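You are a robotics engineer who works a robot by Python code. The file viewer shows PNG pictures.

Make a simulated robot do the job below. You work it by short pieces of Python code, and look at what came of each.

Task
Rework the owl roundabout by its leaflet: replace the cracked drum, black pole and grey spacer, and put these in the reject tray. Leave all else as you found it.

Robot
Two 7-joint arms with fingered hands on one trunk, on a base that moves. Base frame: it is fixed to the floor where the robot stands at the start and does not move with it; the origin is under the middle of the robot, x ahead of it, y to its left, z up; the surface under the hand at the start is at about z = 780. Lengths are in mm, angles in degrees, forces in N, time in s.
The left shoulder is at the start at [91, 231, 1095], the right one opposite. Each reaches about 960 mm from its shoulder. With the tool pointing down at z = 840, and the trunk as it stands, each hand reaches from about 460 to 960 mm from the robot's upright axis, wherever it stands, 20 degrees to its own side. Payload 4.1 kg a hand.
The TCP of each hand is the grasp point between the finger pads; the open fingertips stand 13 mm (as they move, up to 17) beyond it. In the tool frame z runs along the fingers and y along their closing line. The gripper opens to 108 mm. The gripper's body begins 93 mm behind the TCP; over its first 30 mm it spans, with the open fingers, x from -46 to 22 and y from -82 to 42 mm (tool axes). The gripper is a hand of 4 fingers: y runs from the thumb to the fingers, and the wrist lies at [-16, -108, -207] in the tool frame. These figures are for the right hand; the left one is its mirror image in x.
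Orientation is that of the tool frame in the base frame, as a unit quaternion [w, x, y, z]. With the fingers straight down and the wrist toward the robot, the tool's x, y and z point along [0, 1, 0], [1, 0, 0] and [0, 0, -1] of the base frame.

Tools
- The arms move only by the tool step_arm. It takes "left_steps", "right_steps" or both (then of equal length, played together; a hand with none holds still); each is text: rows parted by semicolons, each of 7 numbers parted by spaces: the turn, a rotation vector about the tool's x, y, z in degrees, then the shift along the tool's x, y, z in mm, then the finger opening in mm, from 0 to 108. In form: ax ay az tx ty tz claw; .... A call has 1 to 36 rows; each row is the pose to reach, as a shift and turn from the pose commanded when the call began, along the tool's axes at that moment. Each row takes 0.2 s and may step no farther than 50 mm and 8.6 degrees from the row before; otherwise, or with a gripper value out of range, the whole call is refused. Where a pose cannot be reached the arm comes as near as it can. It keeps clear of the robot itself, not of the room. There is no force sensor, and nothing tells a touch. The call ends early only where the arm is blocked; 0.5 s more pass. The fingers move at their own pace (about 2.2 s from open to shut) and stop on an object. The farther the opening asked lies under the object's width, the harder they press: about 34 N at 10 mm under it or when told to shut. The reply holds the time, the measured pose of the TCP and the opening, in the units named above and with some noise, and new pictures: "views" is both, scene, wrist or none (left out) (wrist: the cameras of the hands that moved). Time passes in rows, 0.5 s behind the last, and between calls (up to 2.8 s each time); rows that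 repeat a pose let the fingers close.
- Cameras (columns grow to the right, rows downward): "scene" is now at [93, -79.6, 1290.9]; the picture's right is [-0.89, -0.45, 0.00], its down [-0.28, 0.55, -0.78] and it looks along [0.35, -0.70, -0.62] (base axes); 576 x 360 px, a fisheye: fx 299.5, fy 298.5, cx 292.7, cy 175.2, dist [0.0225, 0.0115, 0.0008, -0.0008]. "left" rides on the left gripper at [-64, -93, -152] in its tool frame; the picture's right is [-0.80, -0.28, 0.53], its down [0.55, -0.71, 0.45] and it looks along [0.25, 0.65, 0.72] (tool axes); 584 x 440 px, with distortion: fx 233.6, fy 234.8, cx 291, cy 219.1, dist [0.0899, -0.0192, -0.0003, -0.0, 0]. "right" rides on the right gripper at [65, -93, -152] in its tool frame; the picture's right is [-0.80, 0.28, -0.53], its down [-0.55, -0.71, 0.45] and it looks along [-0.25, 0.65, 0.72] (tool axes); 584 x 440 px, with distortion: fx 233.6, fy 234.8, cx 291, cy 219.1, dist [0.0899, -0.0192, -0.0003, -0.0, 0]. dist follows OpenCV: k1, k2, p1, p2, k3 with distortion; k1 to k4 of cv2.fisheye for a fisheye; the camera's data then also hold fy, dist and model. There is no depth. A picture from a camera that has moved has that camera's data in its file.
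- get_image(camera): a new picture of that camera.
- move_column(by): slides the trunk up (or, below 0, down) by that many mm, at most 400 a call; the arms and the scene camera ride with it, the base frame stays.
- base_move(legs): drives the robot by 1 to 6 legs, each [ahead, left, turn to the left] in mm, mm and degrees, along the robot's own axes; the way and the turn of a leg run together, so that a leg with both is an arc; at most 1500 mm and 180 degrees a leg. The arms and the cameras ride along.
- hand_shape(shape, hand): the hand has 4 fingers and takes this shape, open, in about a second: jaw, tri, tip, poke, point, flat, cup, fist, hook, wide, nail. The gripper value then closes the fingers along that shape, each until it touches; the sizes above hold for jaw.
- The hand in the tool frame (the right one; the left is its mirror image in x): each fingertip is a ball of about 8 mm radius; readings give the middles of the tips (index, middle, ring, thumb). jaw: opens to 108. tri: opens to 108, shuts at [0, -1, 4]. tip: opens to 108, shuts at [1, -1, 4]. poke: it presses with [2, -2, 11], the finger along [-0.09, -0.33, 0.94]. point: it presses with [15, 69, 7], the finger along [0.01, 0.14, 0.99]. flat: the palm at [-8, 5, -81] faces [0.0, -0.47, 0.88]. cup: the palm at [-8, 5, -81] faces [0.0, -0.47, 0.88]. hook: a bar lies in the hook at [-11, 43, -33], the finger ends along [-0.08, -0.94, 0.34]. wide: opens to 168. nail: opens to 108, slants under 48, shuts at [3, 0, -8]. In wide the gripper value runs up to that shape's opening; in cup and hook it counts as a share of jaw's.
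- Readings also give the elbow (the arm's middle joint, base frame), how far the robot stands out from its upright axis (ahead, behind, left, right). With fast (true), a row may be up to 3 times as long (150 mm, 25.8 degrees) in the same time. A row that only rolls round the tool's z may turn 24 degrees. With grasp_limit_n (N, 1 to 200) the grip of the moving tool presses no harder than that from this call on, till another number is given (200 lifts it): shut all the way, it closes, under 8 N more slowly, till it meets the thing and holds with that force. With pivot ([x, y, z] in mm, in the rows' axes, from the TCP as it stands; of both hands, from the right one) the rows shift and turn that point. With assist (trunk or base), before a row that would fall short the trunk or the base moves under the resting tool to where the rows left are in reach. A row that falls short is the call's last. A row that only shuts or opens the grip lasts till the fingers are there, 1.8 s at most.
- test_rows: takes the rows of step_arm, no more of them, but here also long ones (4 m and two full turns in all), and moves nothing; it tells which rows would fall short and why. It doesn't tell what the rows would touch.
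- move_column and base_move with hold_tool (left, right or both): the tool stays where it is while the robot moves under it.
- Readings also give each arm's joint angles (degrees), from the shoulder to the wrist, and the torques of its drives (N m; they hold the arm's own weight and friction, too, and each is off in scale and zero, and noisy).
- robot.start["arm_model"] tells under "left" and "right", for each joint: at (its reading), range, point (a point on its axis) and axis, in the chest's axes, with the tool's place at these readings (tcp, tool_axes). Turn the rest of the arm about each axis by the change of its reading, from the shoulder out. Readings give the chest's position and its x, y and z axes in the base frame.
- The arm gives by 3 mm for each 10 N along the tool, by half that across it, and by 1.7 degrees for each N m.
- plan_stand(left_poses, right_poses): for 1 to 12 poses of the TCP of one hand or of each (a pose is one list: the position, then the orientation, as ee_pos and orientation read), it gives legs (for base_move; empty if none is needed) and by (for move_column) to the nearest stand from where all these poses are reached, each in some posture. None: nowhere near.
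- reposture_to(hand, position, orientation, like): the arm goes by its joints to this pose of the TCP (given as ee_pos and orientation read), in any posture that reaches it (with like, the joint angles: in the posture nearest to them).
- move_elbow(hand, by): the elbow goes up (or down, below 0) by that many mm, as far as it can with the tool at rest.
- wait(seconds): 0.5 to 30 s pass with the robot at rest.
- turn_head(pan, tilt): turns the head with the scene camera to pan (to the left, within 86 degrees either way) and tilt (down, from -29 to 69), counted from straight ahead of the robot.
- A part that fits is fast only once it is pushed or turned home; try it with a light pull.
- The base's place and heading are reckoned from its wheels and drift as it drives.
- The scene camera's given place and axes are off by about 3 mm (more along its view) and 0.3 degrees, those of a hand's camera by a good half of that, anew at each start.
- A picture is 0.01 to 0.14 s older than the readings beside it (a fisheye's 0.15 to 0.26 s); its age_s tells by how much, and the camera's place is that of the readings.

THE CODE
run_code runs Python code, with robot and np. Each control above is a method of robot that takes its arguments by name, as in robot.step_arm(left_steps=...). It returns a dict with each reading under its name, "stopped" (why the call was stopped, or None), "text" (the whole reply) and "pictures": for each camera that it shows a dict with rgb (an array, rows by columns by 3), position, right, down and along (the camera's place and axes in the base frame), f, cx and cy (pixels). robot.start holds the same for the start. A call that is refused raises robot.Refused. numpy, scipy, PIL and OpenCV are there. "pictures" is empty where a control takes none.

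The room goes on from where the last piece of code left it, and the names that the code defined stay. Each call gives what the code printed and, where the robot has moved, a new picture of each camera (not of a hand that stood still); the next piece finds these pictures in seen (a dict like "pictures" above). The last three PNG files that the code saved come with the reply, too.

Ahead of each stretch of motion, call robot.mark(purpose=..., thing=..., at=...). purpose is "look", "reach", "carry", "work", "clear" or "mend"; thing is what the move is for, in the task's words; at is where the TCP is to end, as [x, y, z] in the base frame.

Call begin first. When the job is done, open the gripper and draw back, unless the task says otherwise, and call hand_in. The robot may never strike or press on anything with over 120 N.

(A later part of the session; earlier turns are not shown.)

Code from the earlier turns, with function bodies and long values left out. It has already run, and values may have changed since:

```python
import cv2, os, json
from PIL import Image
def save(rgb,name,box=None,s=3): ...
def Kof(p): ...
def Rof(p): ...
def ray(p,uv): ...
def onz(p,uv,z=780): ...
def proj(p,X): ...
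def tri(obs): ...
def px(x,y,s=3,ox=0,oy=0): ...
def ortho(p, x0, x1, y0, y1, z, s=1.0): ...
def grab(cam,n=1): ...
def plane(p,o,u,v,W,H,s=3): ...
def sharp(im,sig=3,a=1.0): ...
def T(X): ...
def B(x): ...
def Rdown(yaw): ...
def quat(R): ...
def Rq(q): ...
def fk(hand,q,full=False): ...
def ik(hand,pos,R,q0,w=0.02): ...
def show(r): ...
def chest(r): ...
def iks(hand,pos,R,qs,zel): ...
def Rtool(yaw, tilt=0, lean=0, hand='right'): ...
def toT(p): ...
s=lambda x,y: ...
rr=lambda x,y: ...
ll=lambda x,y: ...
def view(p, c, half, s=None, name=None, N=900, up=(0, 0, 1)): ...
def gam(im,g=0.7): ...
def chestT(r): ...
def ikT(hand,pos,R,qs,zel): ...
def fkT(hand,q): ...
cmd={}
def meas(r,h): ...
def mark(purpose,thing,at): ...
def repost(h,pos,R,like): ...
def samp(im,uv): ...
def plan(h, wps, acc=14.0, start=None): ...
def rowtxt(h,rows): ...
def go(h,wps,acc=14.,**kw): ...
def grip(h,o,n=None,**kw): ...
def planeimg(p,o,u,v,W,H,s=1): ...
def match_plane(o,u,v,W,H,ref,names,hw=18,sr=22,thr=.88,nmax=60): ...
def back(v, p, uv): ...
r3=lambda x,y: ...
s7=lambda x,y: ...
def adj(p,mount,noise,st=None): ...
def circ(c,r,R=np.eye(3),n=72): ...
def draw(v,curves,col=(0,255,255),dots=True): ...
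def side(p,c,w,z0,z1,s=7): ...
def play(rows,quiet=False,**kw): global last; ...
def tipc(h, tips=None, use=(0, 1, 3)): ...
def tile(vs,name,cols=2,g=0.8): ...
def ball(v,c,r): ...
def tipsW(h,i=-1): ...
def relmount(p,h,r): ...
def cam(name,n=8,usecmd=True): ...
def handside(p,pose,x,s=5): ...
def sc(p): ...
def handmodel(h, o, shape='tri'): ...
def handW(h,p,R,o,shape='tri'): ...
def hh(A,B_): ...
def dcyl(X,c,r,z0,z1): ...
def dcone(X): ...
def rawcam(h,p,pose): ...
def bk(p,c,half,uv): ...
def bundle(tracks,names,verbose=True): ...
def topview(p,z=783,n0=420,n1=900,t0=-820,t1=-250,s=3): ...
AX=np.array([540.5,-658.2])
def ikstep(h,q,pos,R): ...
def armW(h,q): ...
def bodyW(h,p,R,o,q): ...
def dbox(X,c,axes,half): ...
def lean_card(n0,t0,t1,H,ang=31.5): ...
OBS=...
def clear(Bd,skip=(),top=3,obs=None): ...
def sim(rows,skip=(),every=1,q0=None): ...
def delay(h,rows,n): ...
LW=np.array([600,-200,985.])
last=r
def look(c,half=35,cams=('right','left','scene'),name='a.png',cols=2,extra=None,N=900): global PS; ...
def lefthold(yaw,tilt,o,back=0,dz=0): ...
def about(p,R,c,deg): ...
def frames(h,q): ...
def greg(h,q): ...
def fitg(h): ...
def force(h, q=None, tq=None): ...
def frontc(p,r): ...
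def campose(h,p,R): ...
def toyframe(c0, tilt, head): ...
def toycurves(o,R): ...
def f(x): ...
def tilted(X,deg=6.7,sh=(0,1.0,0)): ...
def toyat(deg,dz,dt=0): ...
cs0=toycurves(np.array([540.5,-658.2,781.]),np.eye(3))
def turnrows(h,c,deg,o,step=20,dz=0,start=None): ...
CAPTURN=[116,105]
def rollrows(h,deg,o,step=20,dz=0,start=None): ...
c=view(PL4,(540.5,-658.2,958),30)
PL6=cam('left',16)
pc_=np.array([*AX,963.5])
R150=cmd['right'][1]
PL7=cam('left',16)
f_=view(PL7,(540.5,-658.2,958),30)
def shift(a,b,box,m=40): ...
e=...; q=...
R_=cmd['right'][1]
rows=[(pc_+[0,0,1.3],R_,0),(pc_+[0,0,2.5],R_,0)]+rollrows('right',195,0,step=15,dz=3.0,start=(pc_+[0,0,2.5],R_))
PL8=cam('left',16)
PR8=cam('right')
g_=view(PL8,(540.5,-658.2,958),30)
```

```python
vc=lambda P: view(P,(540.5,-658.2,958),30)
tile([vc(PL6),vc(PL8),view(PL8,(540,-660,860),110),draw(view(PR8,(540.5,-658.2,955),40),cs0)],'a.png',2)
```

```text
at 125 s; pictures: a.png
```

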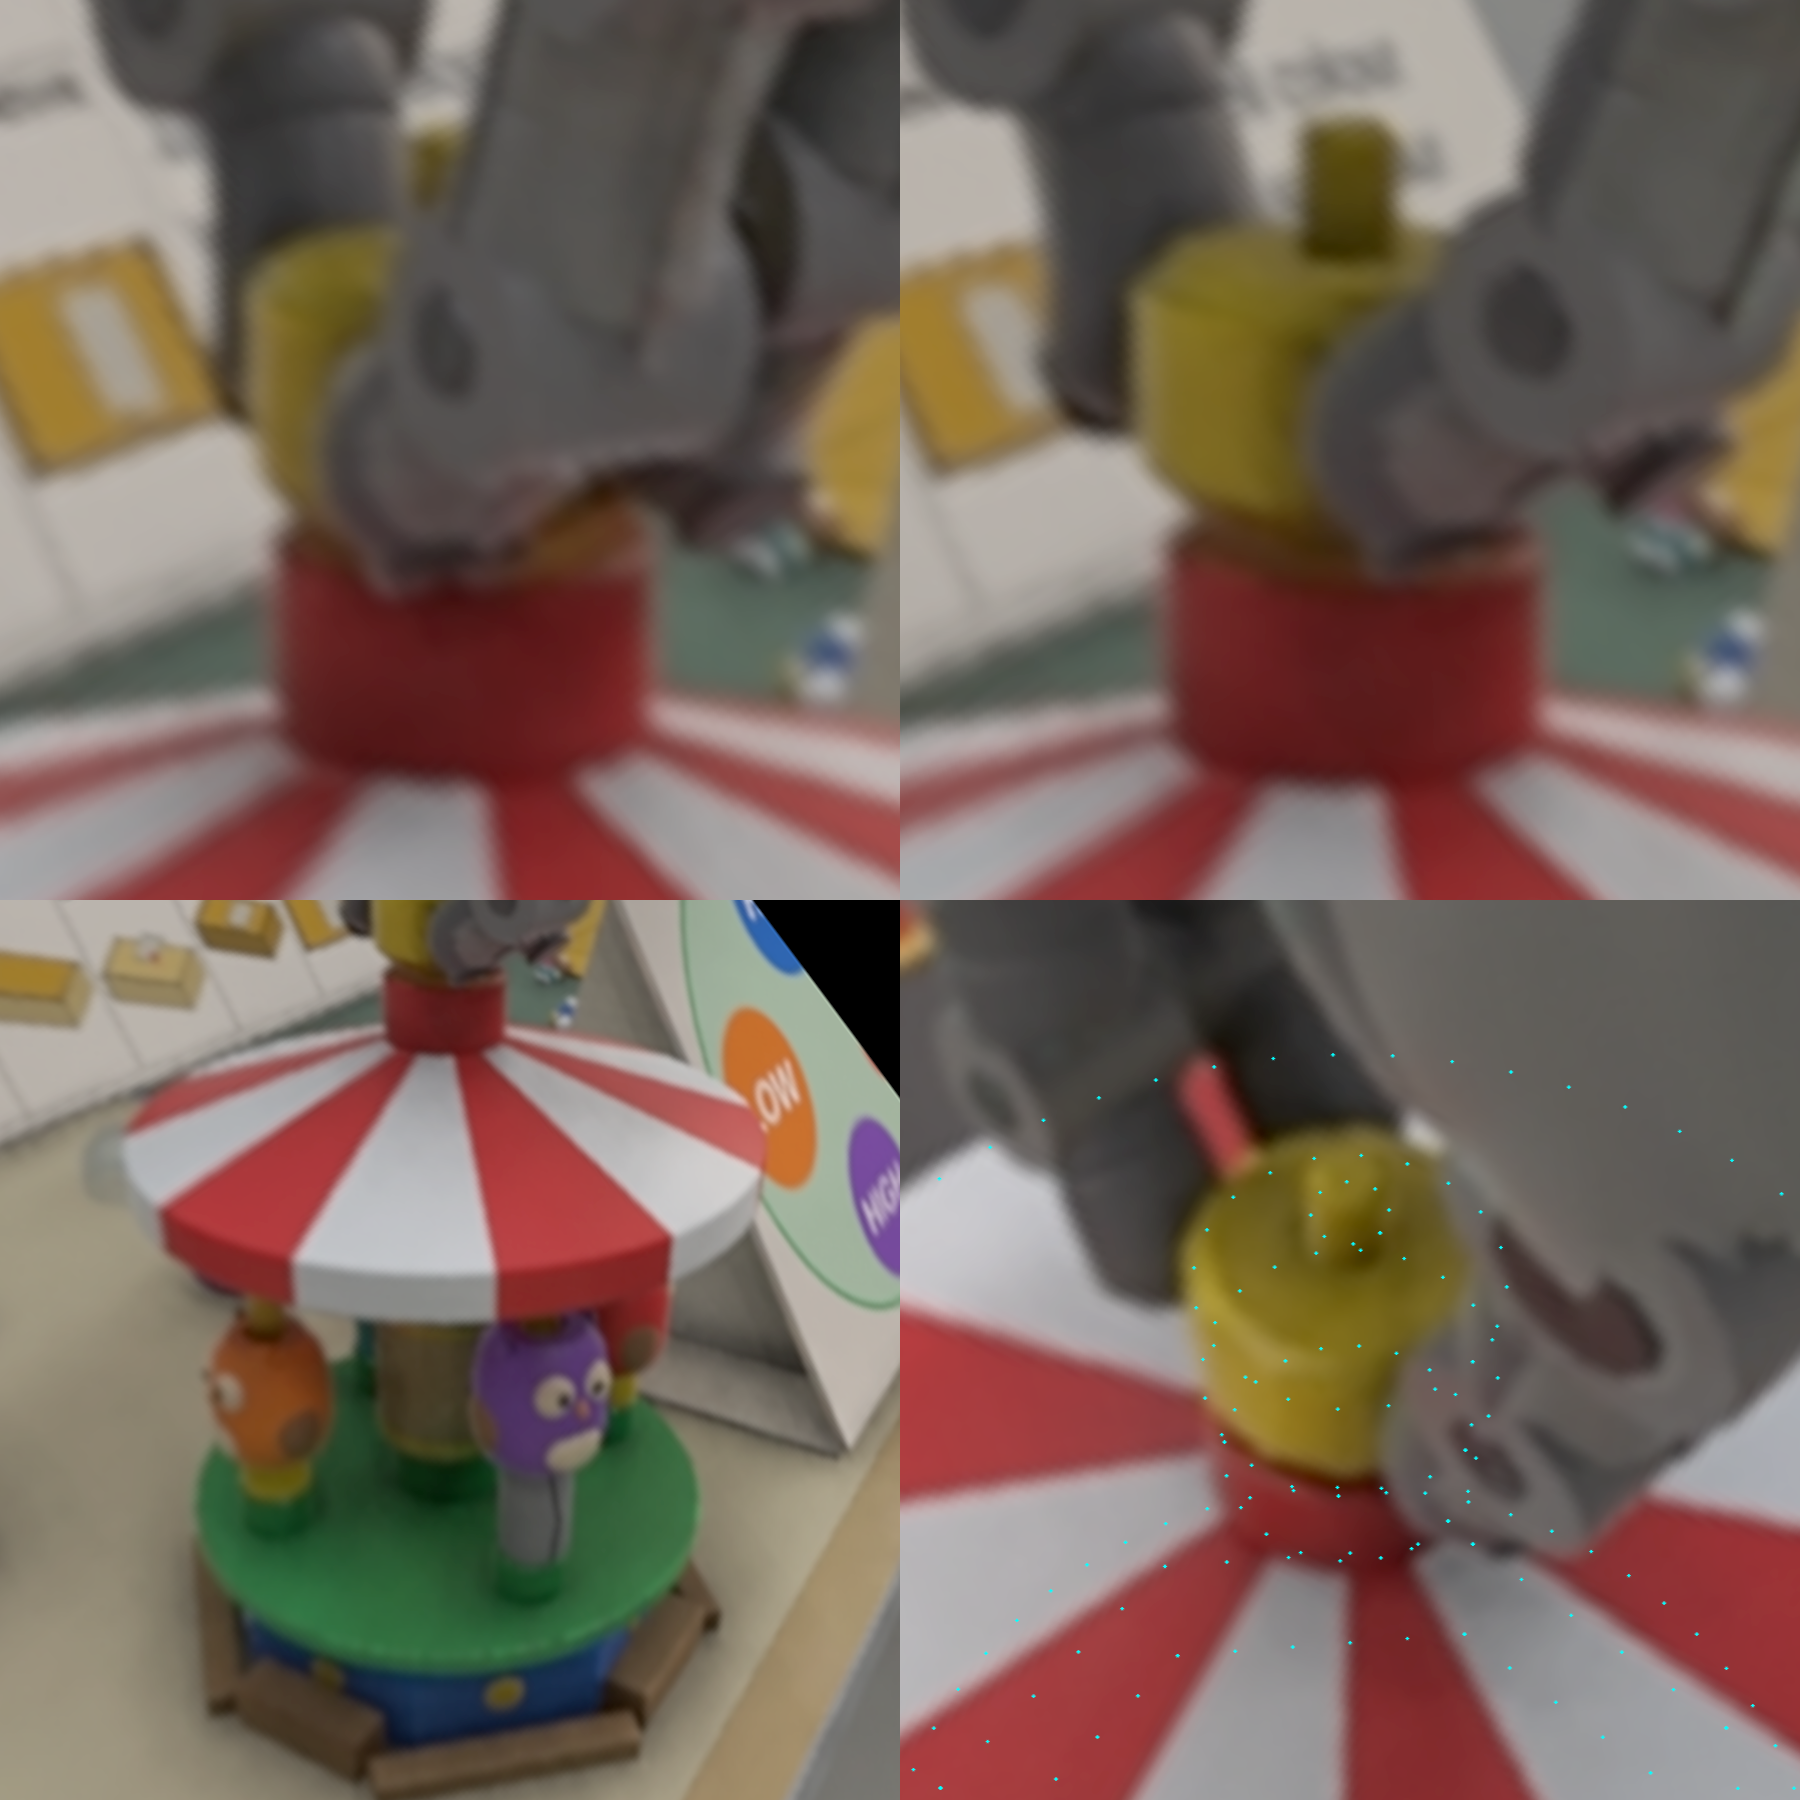

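```python
def capstroke(z,deg=195,pull=3.0,f=14):
    pc=np.array([*AX,z]); Rn=cmd['right'][1]
    mark('reach','the yellow cap, for the next turn',pc)
    play({'right':[((pc+cmd['right'][0])/2,Rn,0),(pc,Rn,0),(pc,Rn,34)]+rollrows('right',-deg,34,step=22,start=(pc,Rn))},quiet=True)
    P=cam('left',16)
    mark('work','the yellow cap: unscrew it',pc+[0,0,pull])
    play({'right':[(pc,cmd['right'][1],0)]+rollrows('right',deg,0,step=17,dz=pull)},grasp_limit_n=f)
    CAPTURN.append(deg); print(tipc('right'),force('right'),sum(CAPTURN))
    return P
PL9=capstroke(964.5)
PL10=cam('left',16)
tile([vc(PL7),vc(PL9),vc(PL8),vc(PL10)],'a.png',2)
print('cap',shift(vc(PL7),vc(PL9),(260,230,520,400)),'hub',shift(vc(PL7),vc(PL9),(240,700,640,830)))
```

```text
right rows 14 cmd [ 540.5 -658.2  967.5] err [-0.1 -0.  -1.8] [0.33, 0.15, -0.07] open 18.9 tips [[10.2, 18.0, 3.5], [-9.8, 17.7, 4.4], [-27.6, -5.0, -70.9], [-0.8, -17.3, 2.7]] 
   q [86.1, 53.6, -70.0, 85.6, 131.9, -107.9, -107.9] tq [25.06, 6.74, 9.79, -1.91, -0.2, -0.7, 0.05] elb [ 366.2 -871.4 1186. ] t 132.8
(array([-1.7,  0. ]), np.float64(11.017308024043324), np.float64(-3.5333333333333328)) ([0.8, -0.5, -3.3], [0.6, 0.6, 0.8]) 791
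cap (np.int64(2), np.int64(-16)) hub (np.int64(4), np.int64(-5))
at 133 s; pictures: scene, a.png
```

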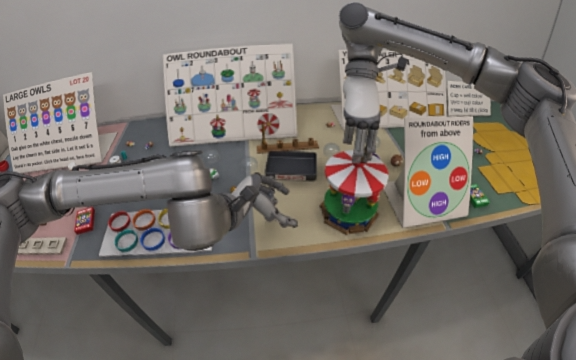

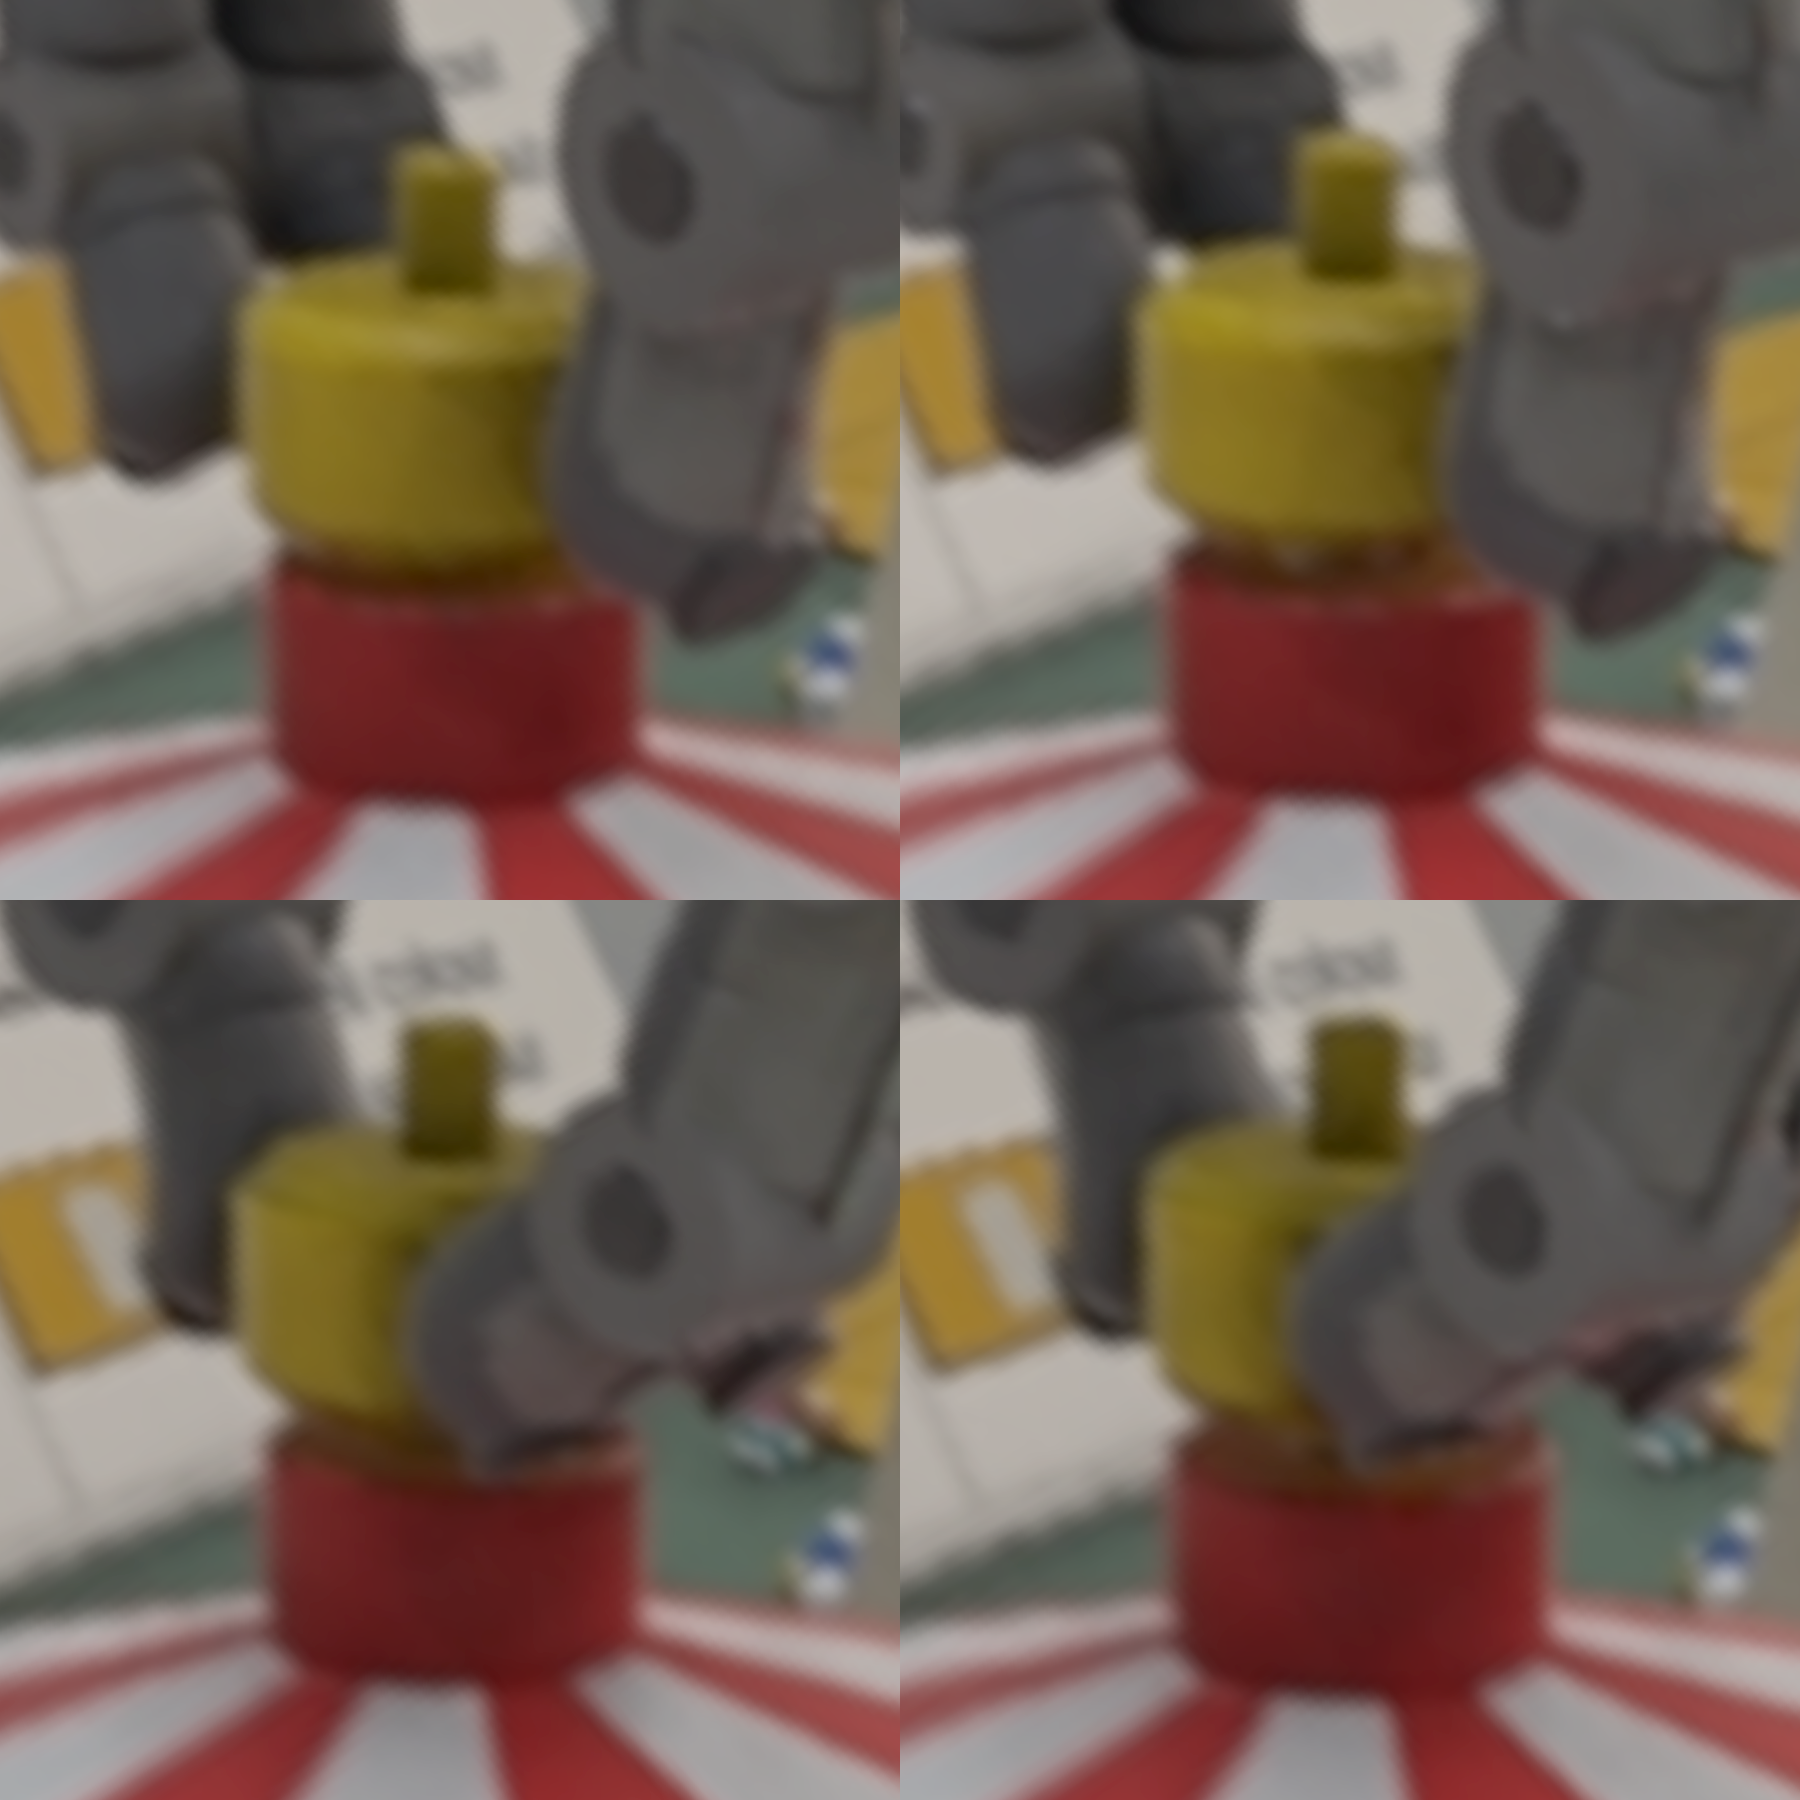

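```python
PL11=capstroke(965.3)
PL12=cam('left',16)
tile([vc(PL9),vc(PL11),vc(PL10),vc(PL12)],'a.png',2)
print('cap',shift(vc(PL9),vc(PL11),(260,210,520,380)),'hub',shift(vc(PL9),vc(PL11),(240,700,640,830)))
```

```text
right rows 14 cmd [ 540.5 -658.2  968.3] err [ 0.2  1.9 -0.4] [0.16, -0.0, 0.18] open 19.2 tips [[10.0, 16.2, 4.8], [-8.1, 14.3, 3.9], [-26.5, -4.7, -71.0], [-0.5, -19.2, 2.7]] 
   q [85.2, 53.5, -68.9, 86.1, 131.2, -108.3, -107.4] tq [25.92, 6.98, 9.94, -2.17, -0.31, -0.65, 0.1] elb [ 368.1 -871.9 1182.5] t 140.7
(array([ 0.2, -2.8]), np.float64(10.5925796074327), np.float64(-3.7999999999999994)) ([0.0, -0.2, -4.4], [0.6, 0.6, 0.8]) 986
cap (np.int64(-6), np.int64(-10)) hub (np.int64(-5), np.int64(2))
at 141 s; pictures: scene, a.png
```

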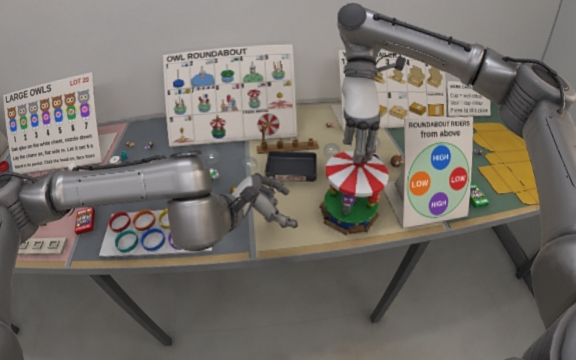

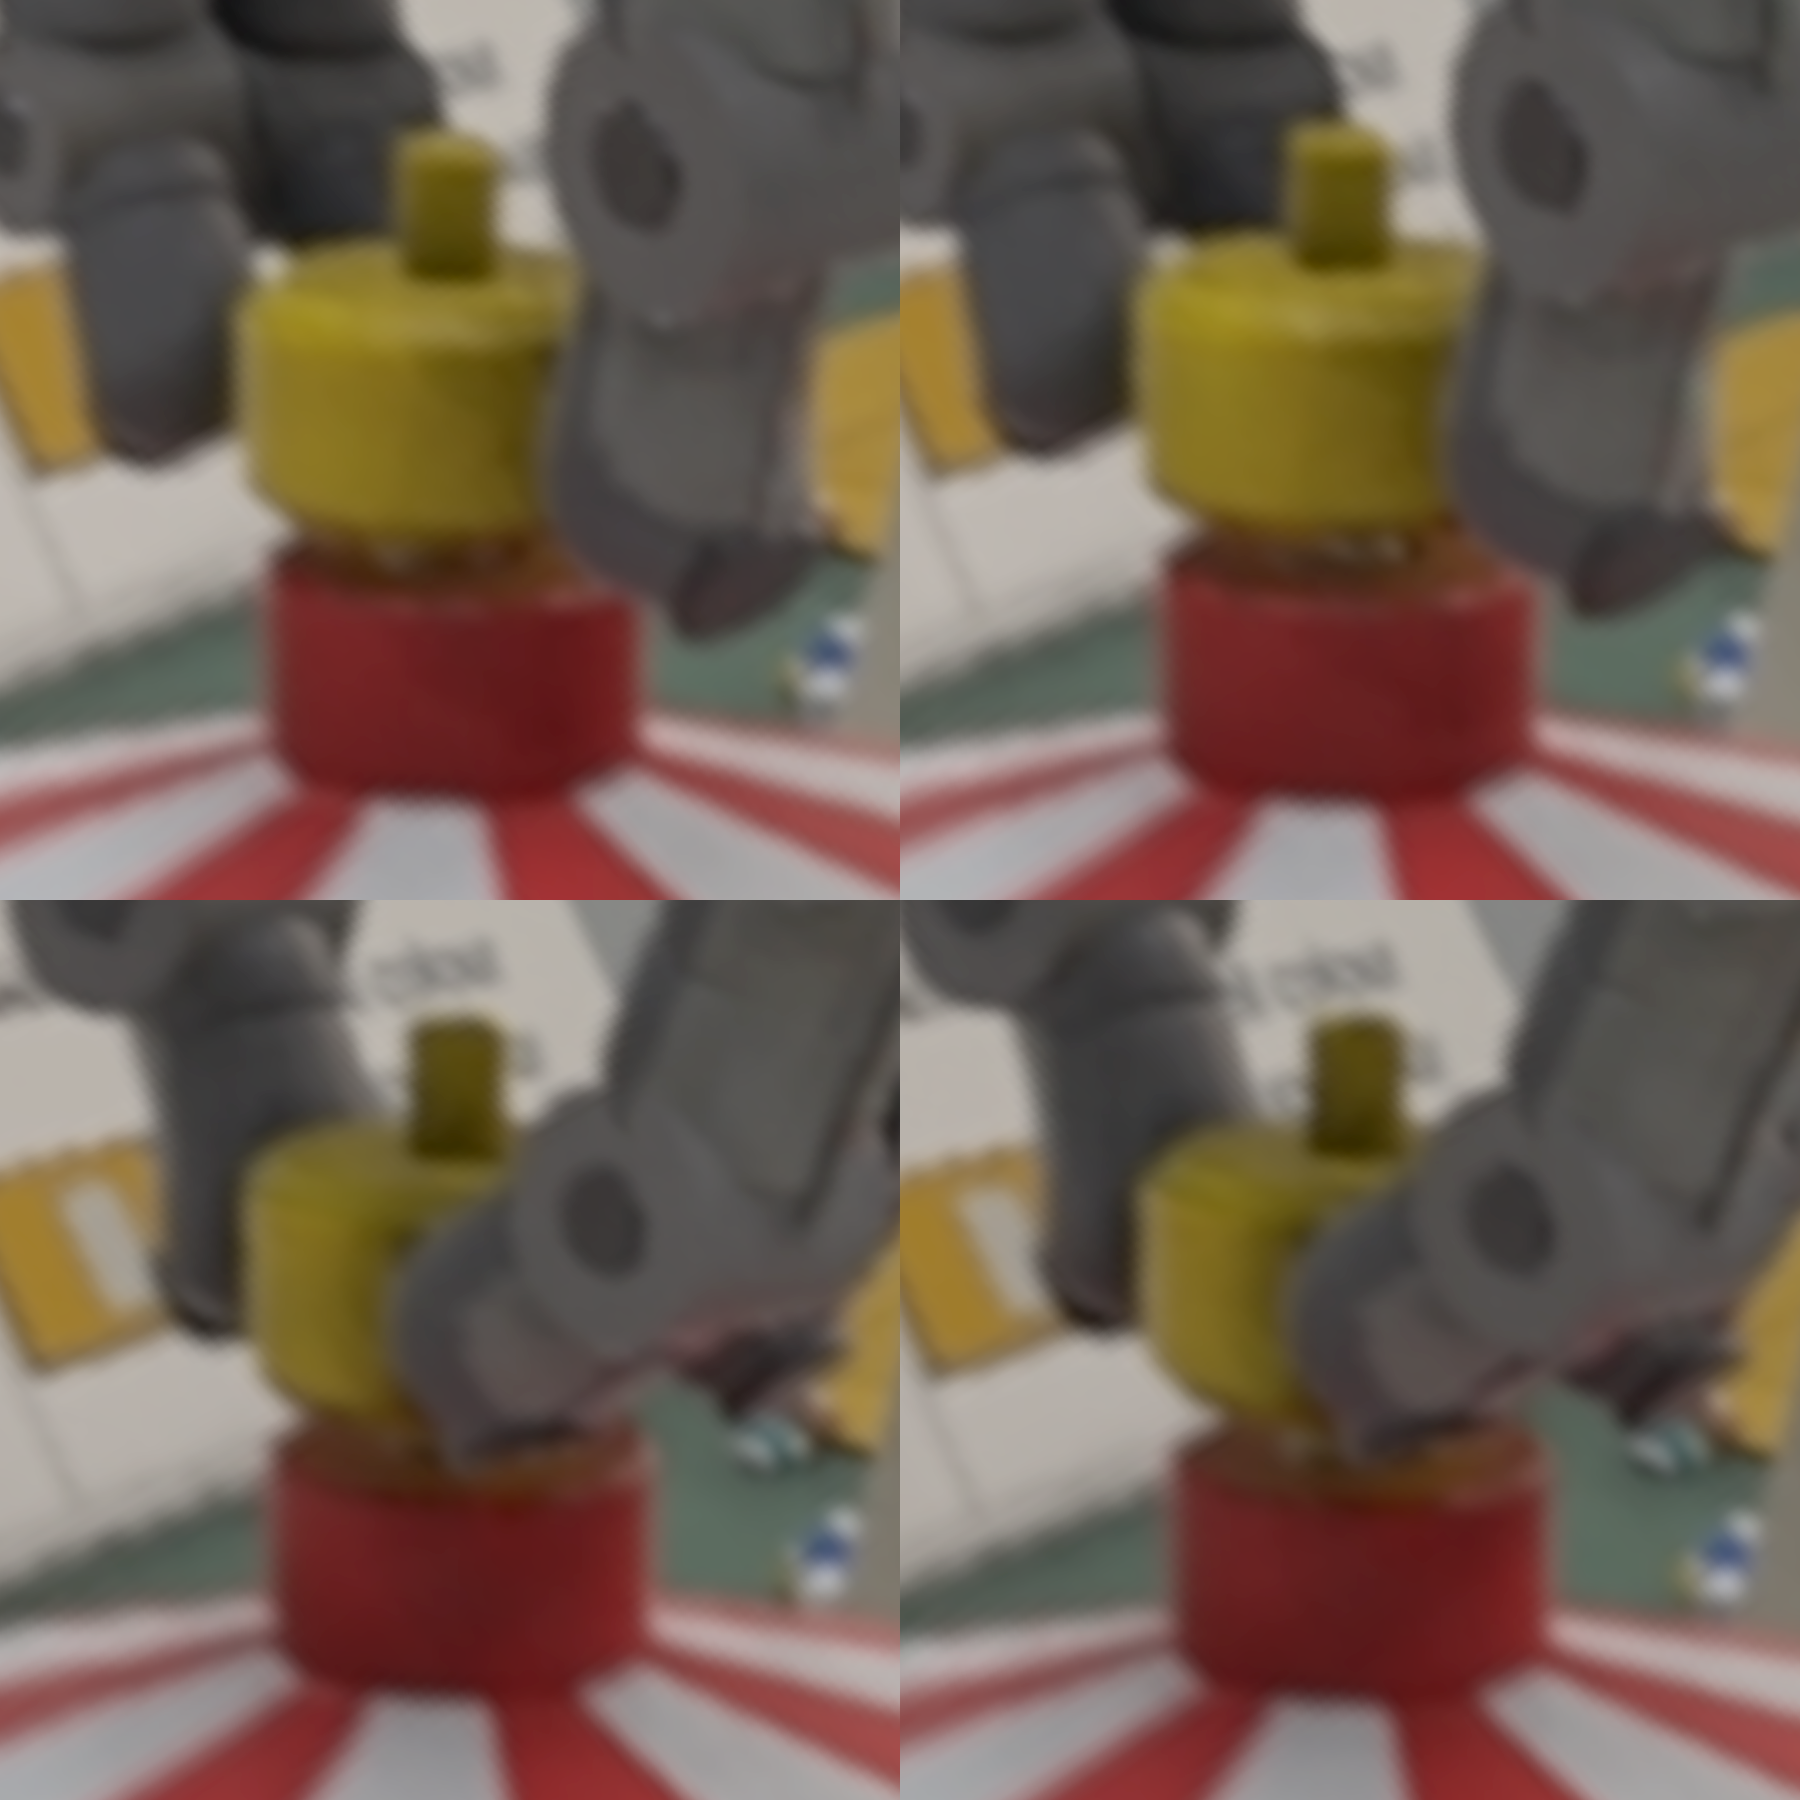

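```python
zc=965.3; PP=[]
for k in range(2):
    zc+=0.68
    P=capstroke(zc); PP+= [P,cam('left',16)]
    if force('right')[0][2]>-1.6: break
tile([vc(P) for P in PP],'a.png',2)
print('cap',shift(vc(PL11),vc(PP[-2]),(260,210,520,380)),'hub',shift(vc(PL11),vc(PP[-2]),(240,700,640,830)))
```

```text
right rows 14 cmd [ 540.5 -658.2  969. ] err [ 0.9 -0.7 -0.1] [0.33, 0.15, 0.34] open 16.9 tips [[10.4, 15.4, 3.8], [-8.6, 17.0, 5.1], [-27.5, -5.3, -71.3], [-1.0, -19.1, 3.0]] 
   q [86.9, 53.7, -70.8, 85.3, 132.4, -108.1, -108.5] tq [23.83, 6.56, 9.07, -1.32, 0.02, -0.31, 0.06] elb [ 368.5 -868.3 1189.4] t 148.4
(array([0.3, 0.4]), np.float64(10.967561660352722), np.float64(-3.9666666666666663)) ([1.3, -0.9, -0.5], [0.6, 0.6, 0.9]) 1181
cap (np.int64(4), np.int64(-7)) hub (np.int64(5), np.int64(1))
at 148 s; pictures: scene, a.png
```

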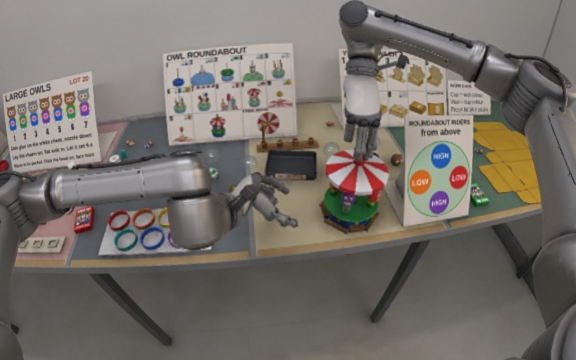

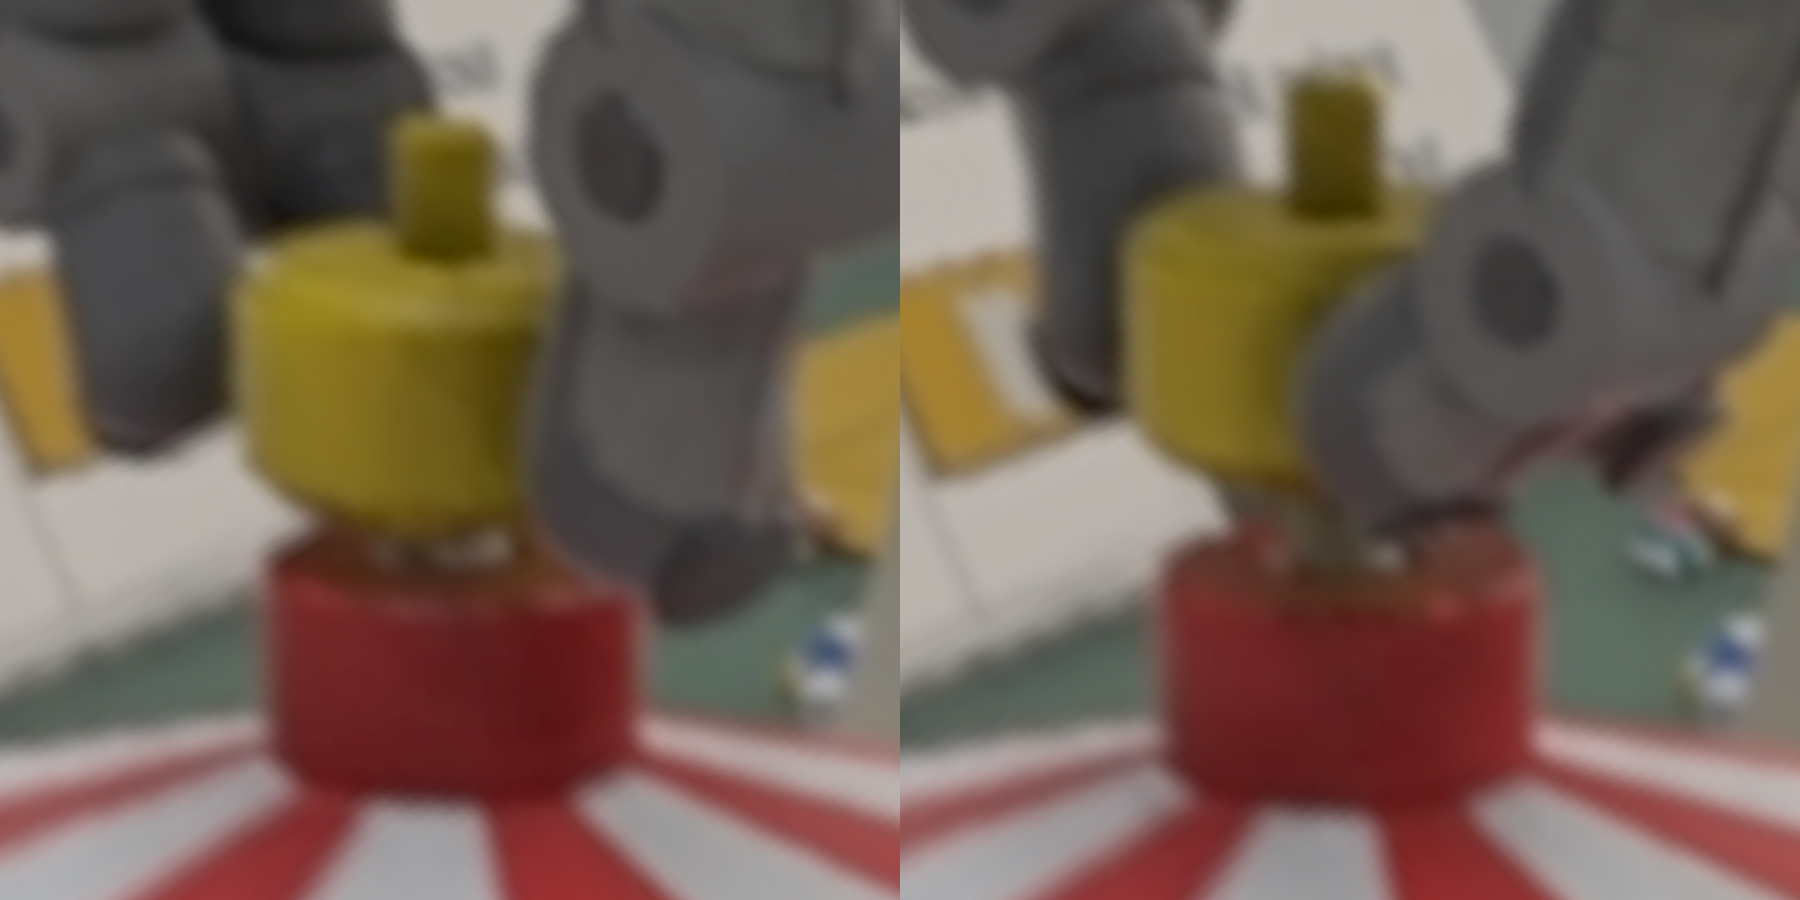

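```python
mark('carry','the yellow cap',(635,-450,792))
go('right',[dict(p=(*AX,992),v=8)],acc=5)
print(tipc('right'),force('right'))
PL13=cam('left',16); PS13=cam('scene',16); PR13=cam('right',16)
s1=side(PL13,AX,32,934,1008,12)
tile([cv2.resize(s1,(778,900)),view(PS13,(*AX,965),45)['rgb'],view(PR13,(*AX,975),45)['rgb']],'a.png',3,g=1)
Image.fromarray(s1).save('b.png')
print(LW)
```

```text
right rows 5 cmd [ 540.5 -658.2  992. ] err [ 1.8 -0.3  0.6] [-0.07, 0.25, 0.18] open 18.2 tips [[9.3, 14.1, 4.7], [-8.6, 17.0, 5.1], [-27.5, -5.3, -71.3], [-1.0, -19.1, 3.0]] 
   q [88.4, 53.9, -69.7, 84.5, 133.7, -110.2, -107.1] tq [22.69, 6.19, 8.7, -2.31, -0.39, -0.39, 0.04] elb [ 366.2 -868.5 1198.4] t 149.9
(array([1.1, 2. ]), np.float64(10.628470445065922), np.float64(-4.266666666666666)) ([0.1, 0.1, 1.0], [0.6, 0.6, 0.9])
[ 600. -200.  985.]
at 150 s; pictures: scene, right, a.png, b.png
```

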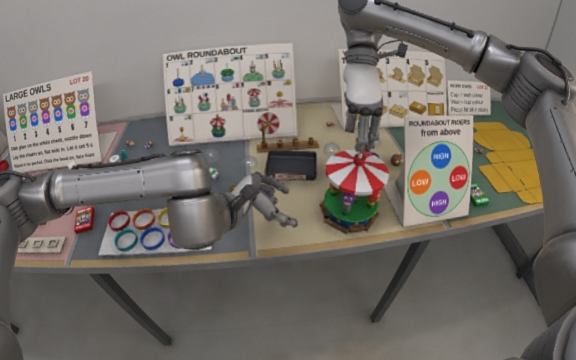

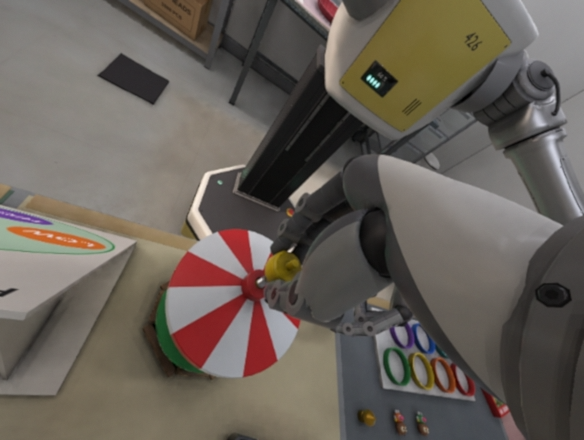

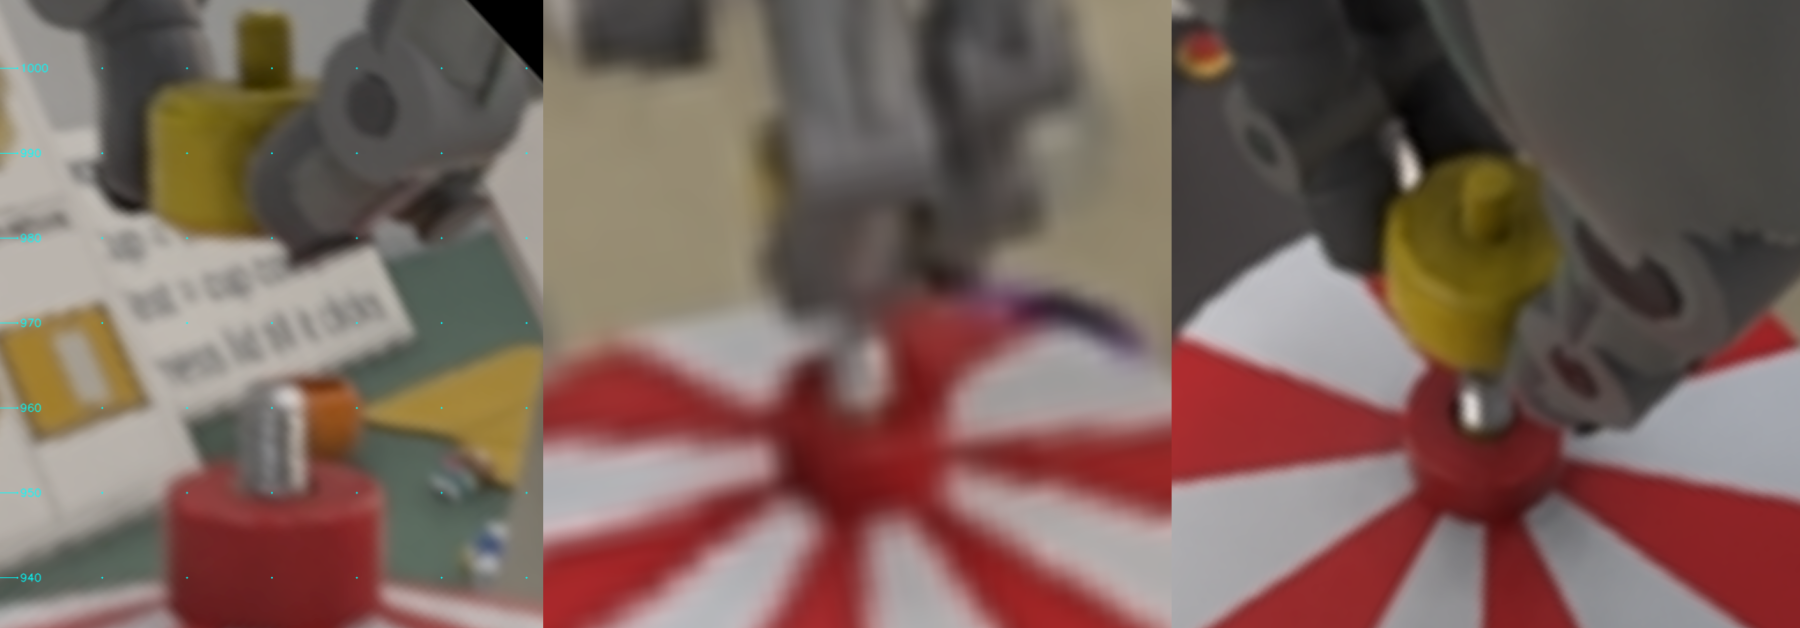

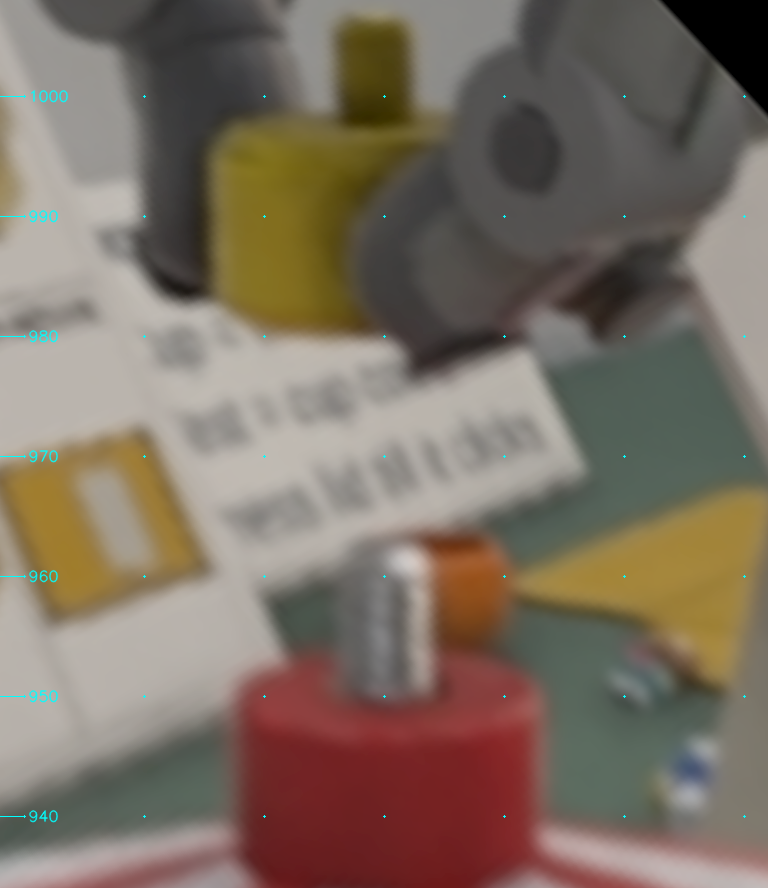

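```python
ZT=781.3
def obcyl(c,r,z0,z1): return lambda X: dcyl(X,np.array(c[:2],float),r,z0,z1)
OBS['axle']=obcyl(AX,13,900,964); OBS['finial']=obcyl((642,-380),10,780,813)
LREST=(np.array([560.,-235,935]),Rtool(-10,50,hand='left'))
CAPP=np.array([635.,-452,793.6])
for yaw in (40,60,80):
    rl=plan('left',[dict(p=LREST[0],R=LREST[1],v=40)])
    rr=plan('right',[dict(p=(575,-600,1005),R=Rtool((165+yaw)/2+10),v=42,b=50),dict(p=CAPP+[0,0,95],R=Rtool(yaw),v=42,b=50),dict(p=CAPP+[0,0,12],v=30,b=3),dict(p=CAPP,v=7)])
    print(yaw,len(rl),len(rr)); sim({'left':rl,'right':rr})
```

```text
40 10 24
rows 24 arm-arm (162.3, 'indextip', 'palm', 19)
  left [] q [ 115.8   68.1 -142.3   99.4 -133.2  -25.9  -60.1] elb [ 285.7   36.1 1310.9]
  right [('table', 0.3, 'thumbtip', 23), ('axle', 16.4, 'thumbtip', 0), ('tray', 18.8, 'middle', 23), ('canopy', 23.9, 'j6', 23), ('finial', 28.7, 'index', 23)] q [  86.4   41.1 -104.6   99.7   48.6  -32.7   64.3] elb [ 406.1 -804.4 1141.2]
60 10 21
rows 21 arm-arm (157.3, 'indextip', 'palm', 16)
  left [] q [ 115.8   68.1 -142.3   99.4 -133.2  -25.9  -60.1] elb [ 285.7   36.1 1310.9]
  right [('table', 0.3, 'thumbtip', 20), ('axle', 16.4, 'thumbtip', 0), ('finial', 24.7, 'index', 20), ('tray', 25.1, 'middle', 20), ('canopy', 35.9, 'j6', 20)] q [  92.7   39.6 -110.8   95.7   77.7  -18.    26. ] elb [ 410.3 -784.8 1176.1]
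80 10 19
rows 19 arm-arm (155.4, 'indextip', 'palm', 14)
  left [] q [ 115.8   68.1 -142.3   99.4 -133.2  -25.9  -60.1] elb [ 285.7   36.1 1310.9]
  right [('table', 0.3, 'thumbtip', 18), ('axle', 16.5, 'thumbtip', 0), ('finial', 26.4, 'index', 18), ('tray', 29.2, 'ring', 18), ('canopy', 38.9, 'camera', 18)] q [ 85.3  38.5 -93.2  85.9 111.7 -34.7 -28.6] elb [ 411.7 -788.3 1134.6]
at 150 s; pictures: none, as the robot has not moved
```

```python
mark('carry','the yellow cap',CAPP)
play({'left':rl,'right':rr})
print(force('right'))
look(CAPP+[0,0,-4],45,cams=('right','left','scene'),cols=3,N=600)
```

```text
left rows 19 cmd [ 560. -235.  935.] err [ 0.6 -1.   1. ] [0.16, -0.3, -0.07] open 72.4 tips [[-1.1, 42.8, 4.0], [8.3, -3.8, -51.1], [27.2, -7.4, -60.1], [5.4, -44.6, 3.1]] 
   q [114.3, 69.2, -139.3, 100.2, -135.2, -23.9, -59.4] tq [18.96, 0.2, 5.78, -2.99, 0.55, -0.45, 0.17] elb [ 278.8   43.3 1309.5] t 155.0
right rows 19 cmd [ 635.  -452.   793.6] err [-0.1  0.2 -1.6] [-0.0, 0.11, 0.1] open 17.8 tips [[10.4, 15.1, 4.4], [-8.6, 17.0, 5.1], [-27.5, -5.3, -71.3], [-1.0, -19.1, 3.0]] 
   q [85.0, 38.8, -93.2, 86.2, 111.2, -34.6, -28.6] tq [24.4, 7.37, 9.03, -1.8, -0.82, 0.46, 0.11] elb [ 406.3 -791.  1137.4] t 155.0
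([0.2, 0.4, 0.2], [0.5, 0.5, 0.8])
at 155 s; pictures: scene, right, left, a.png
```

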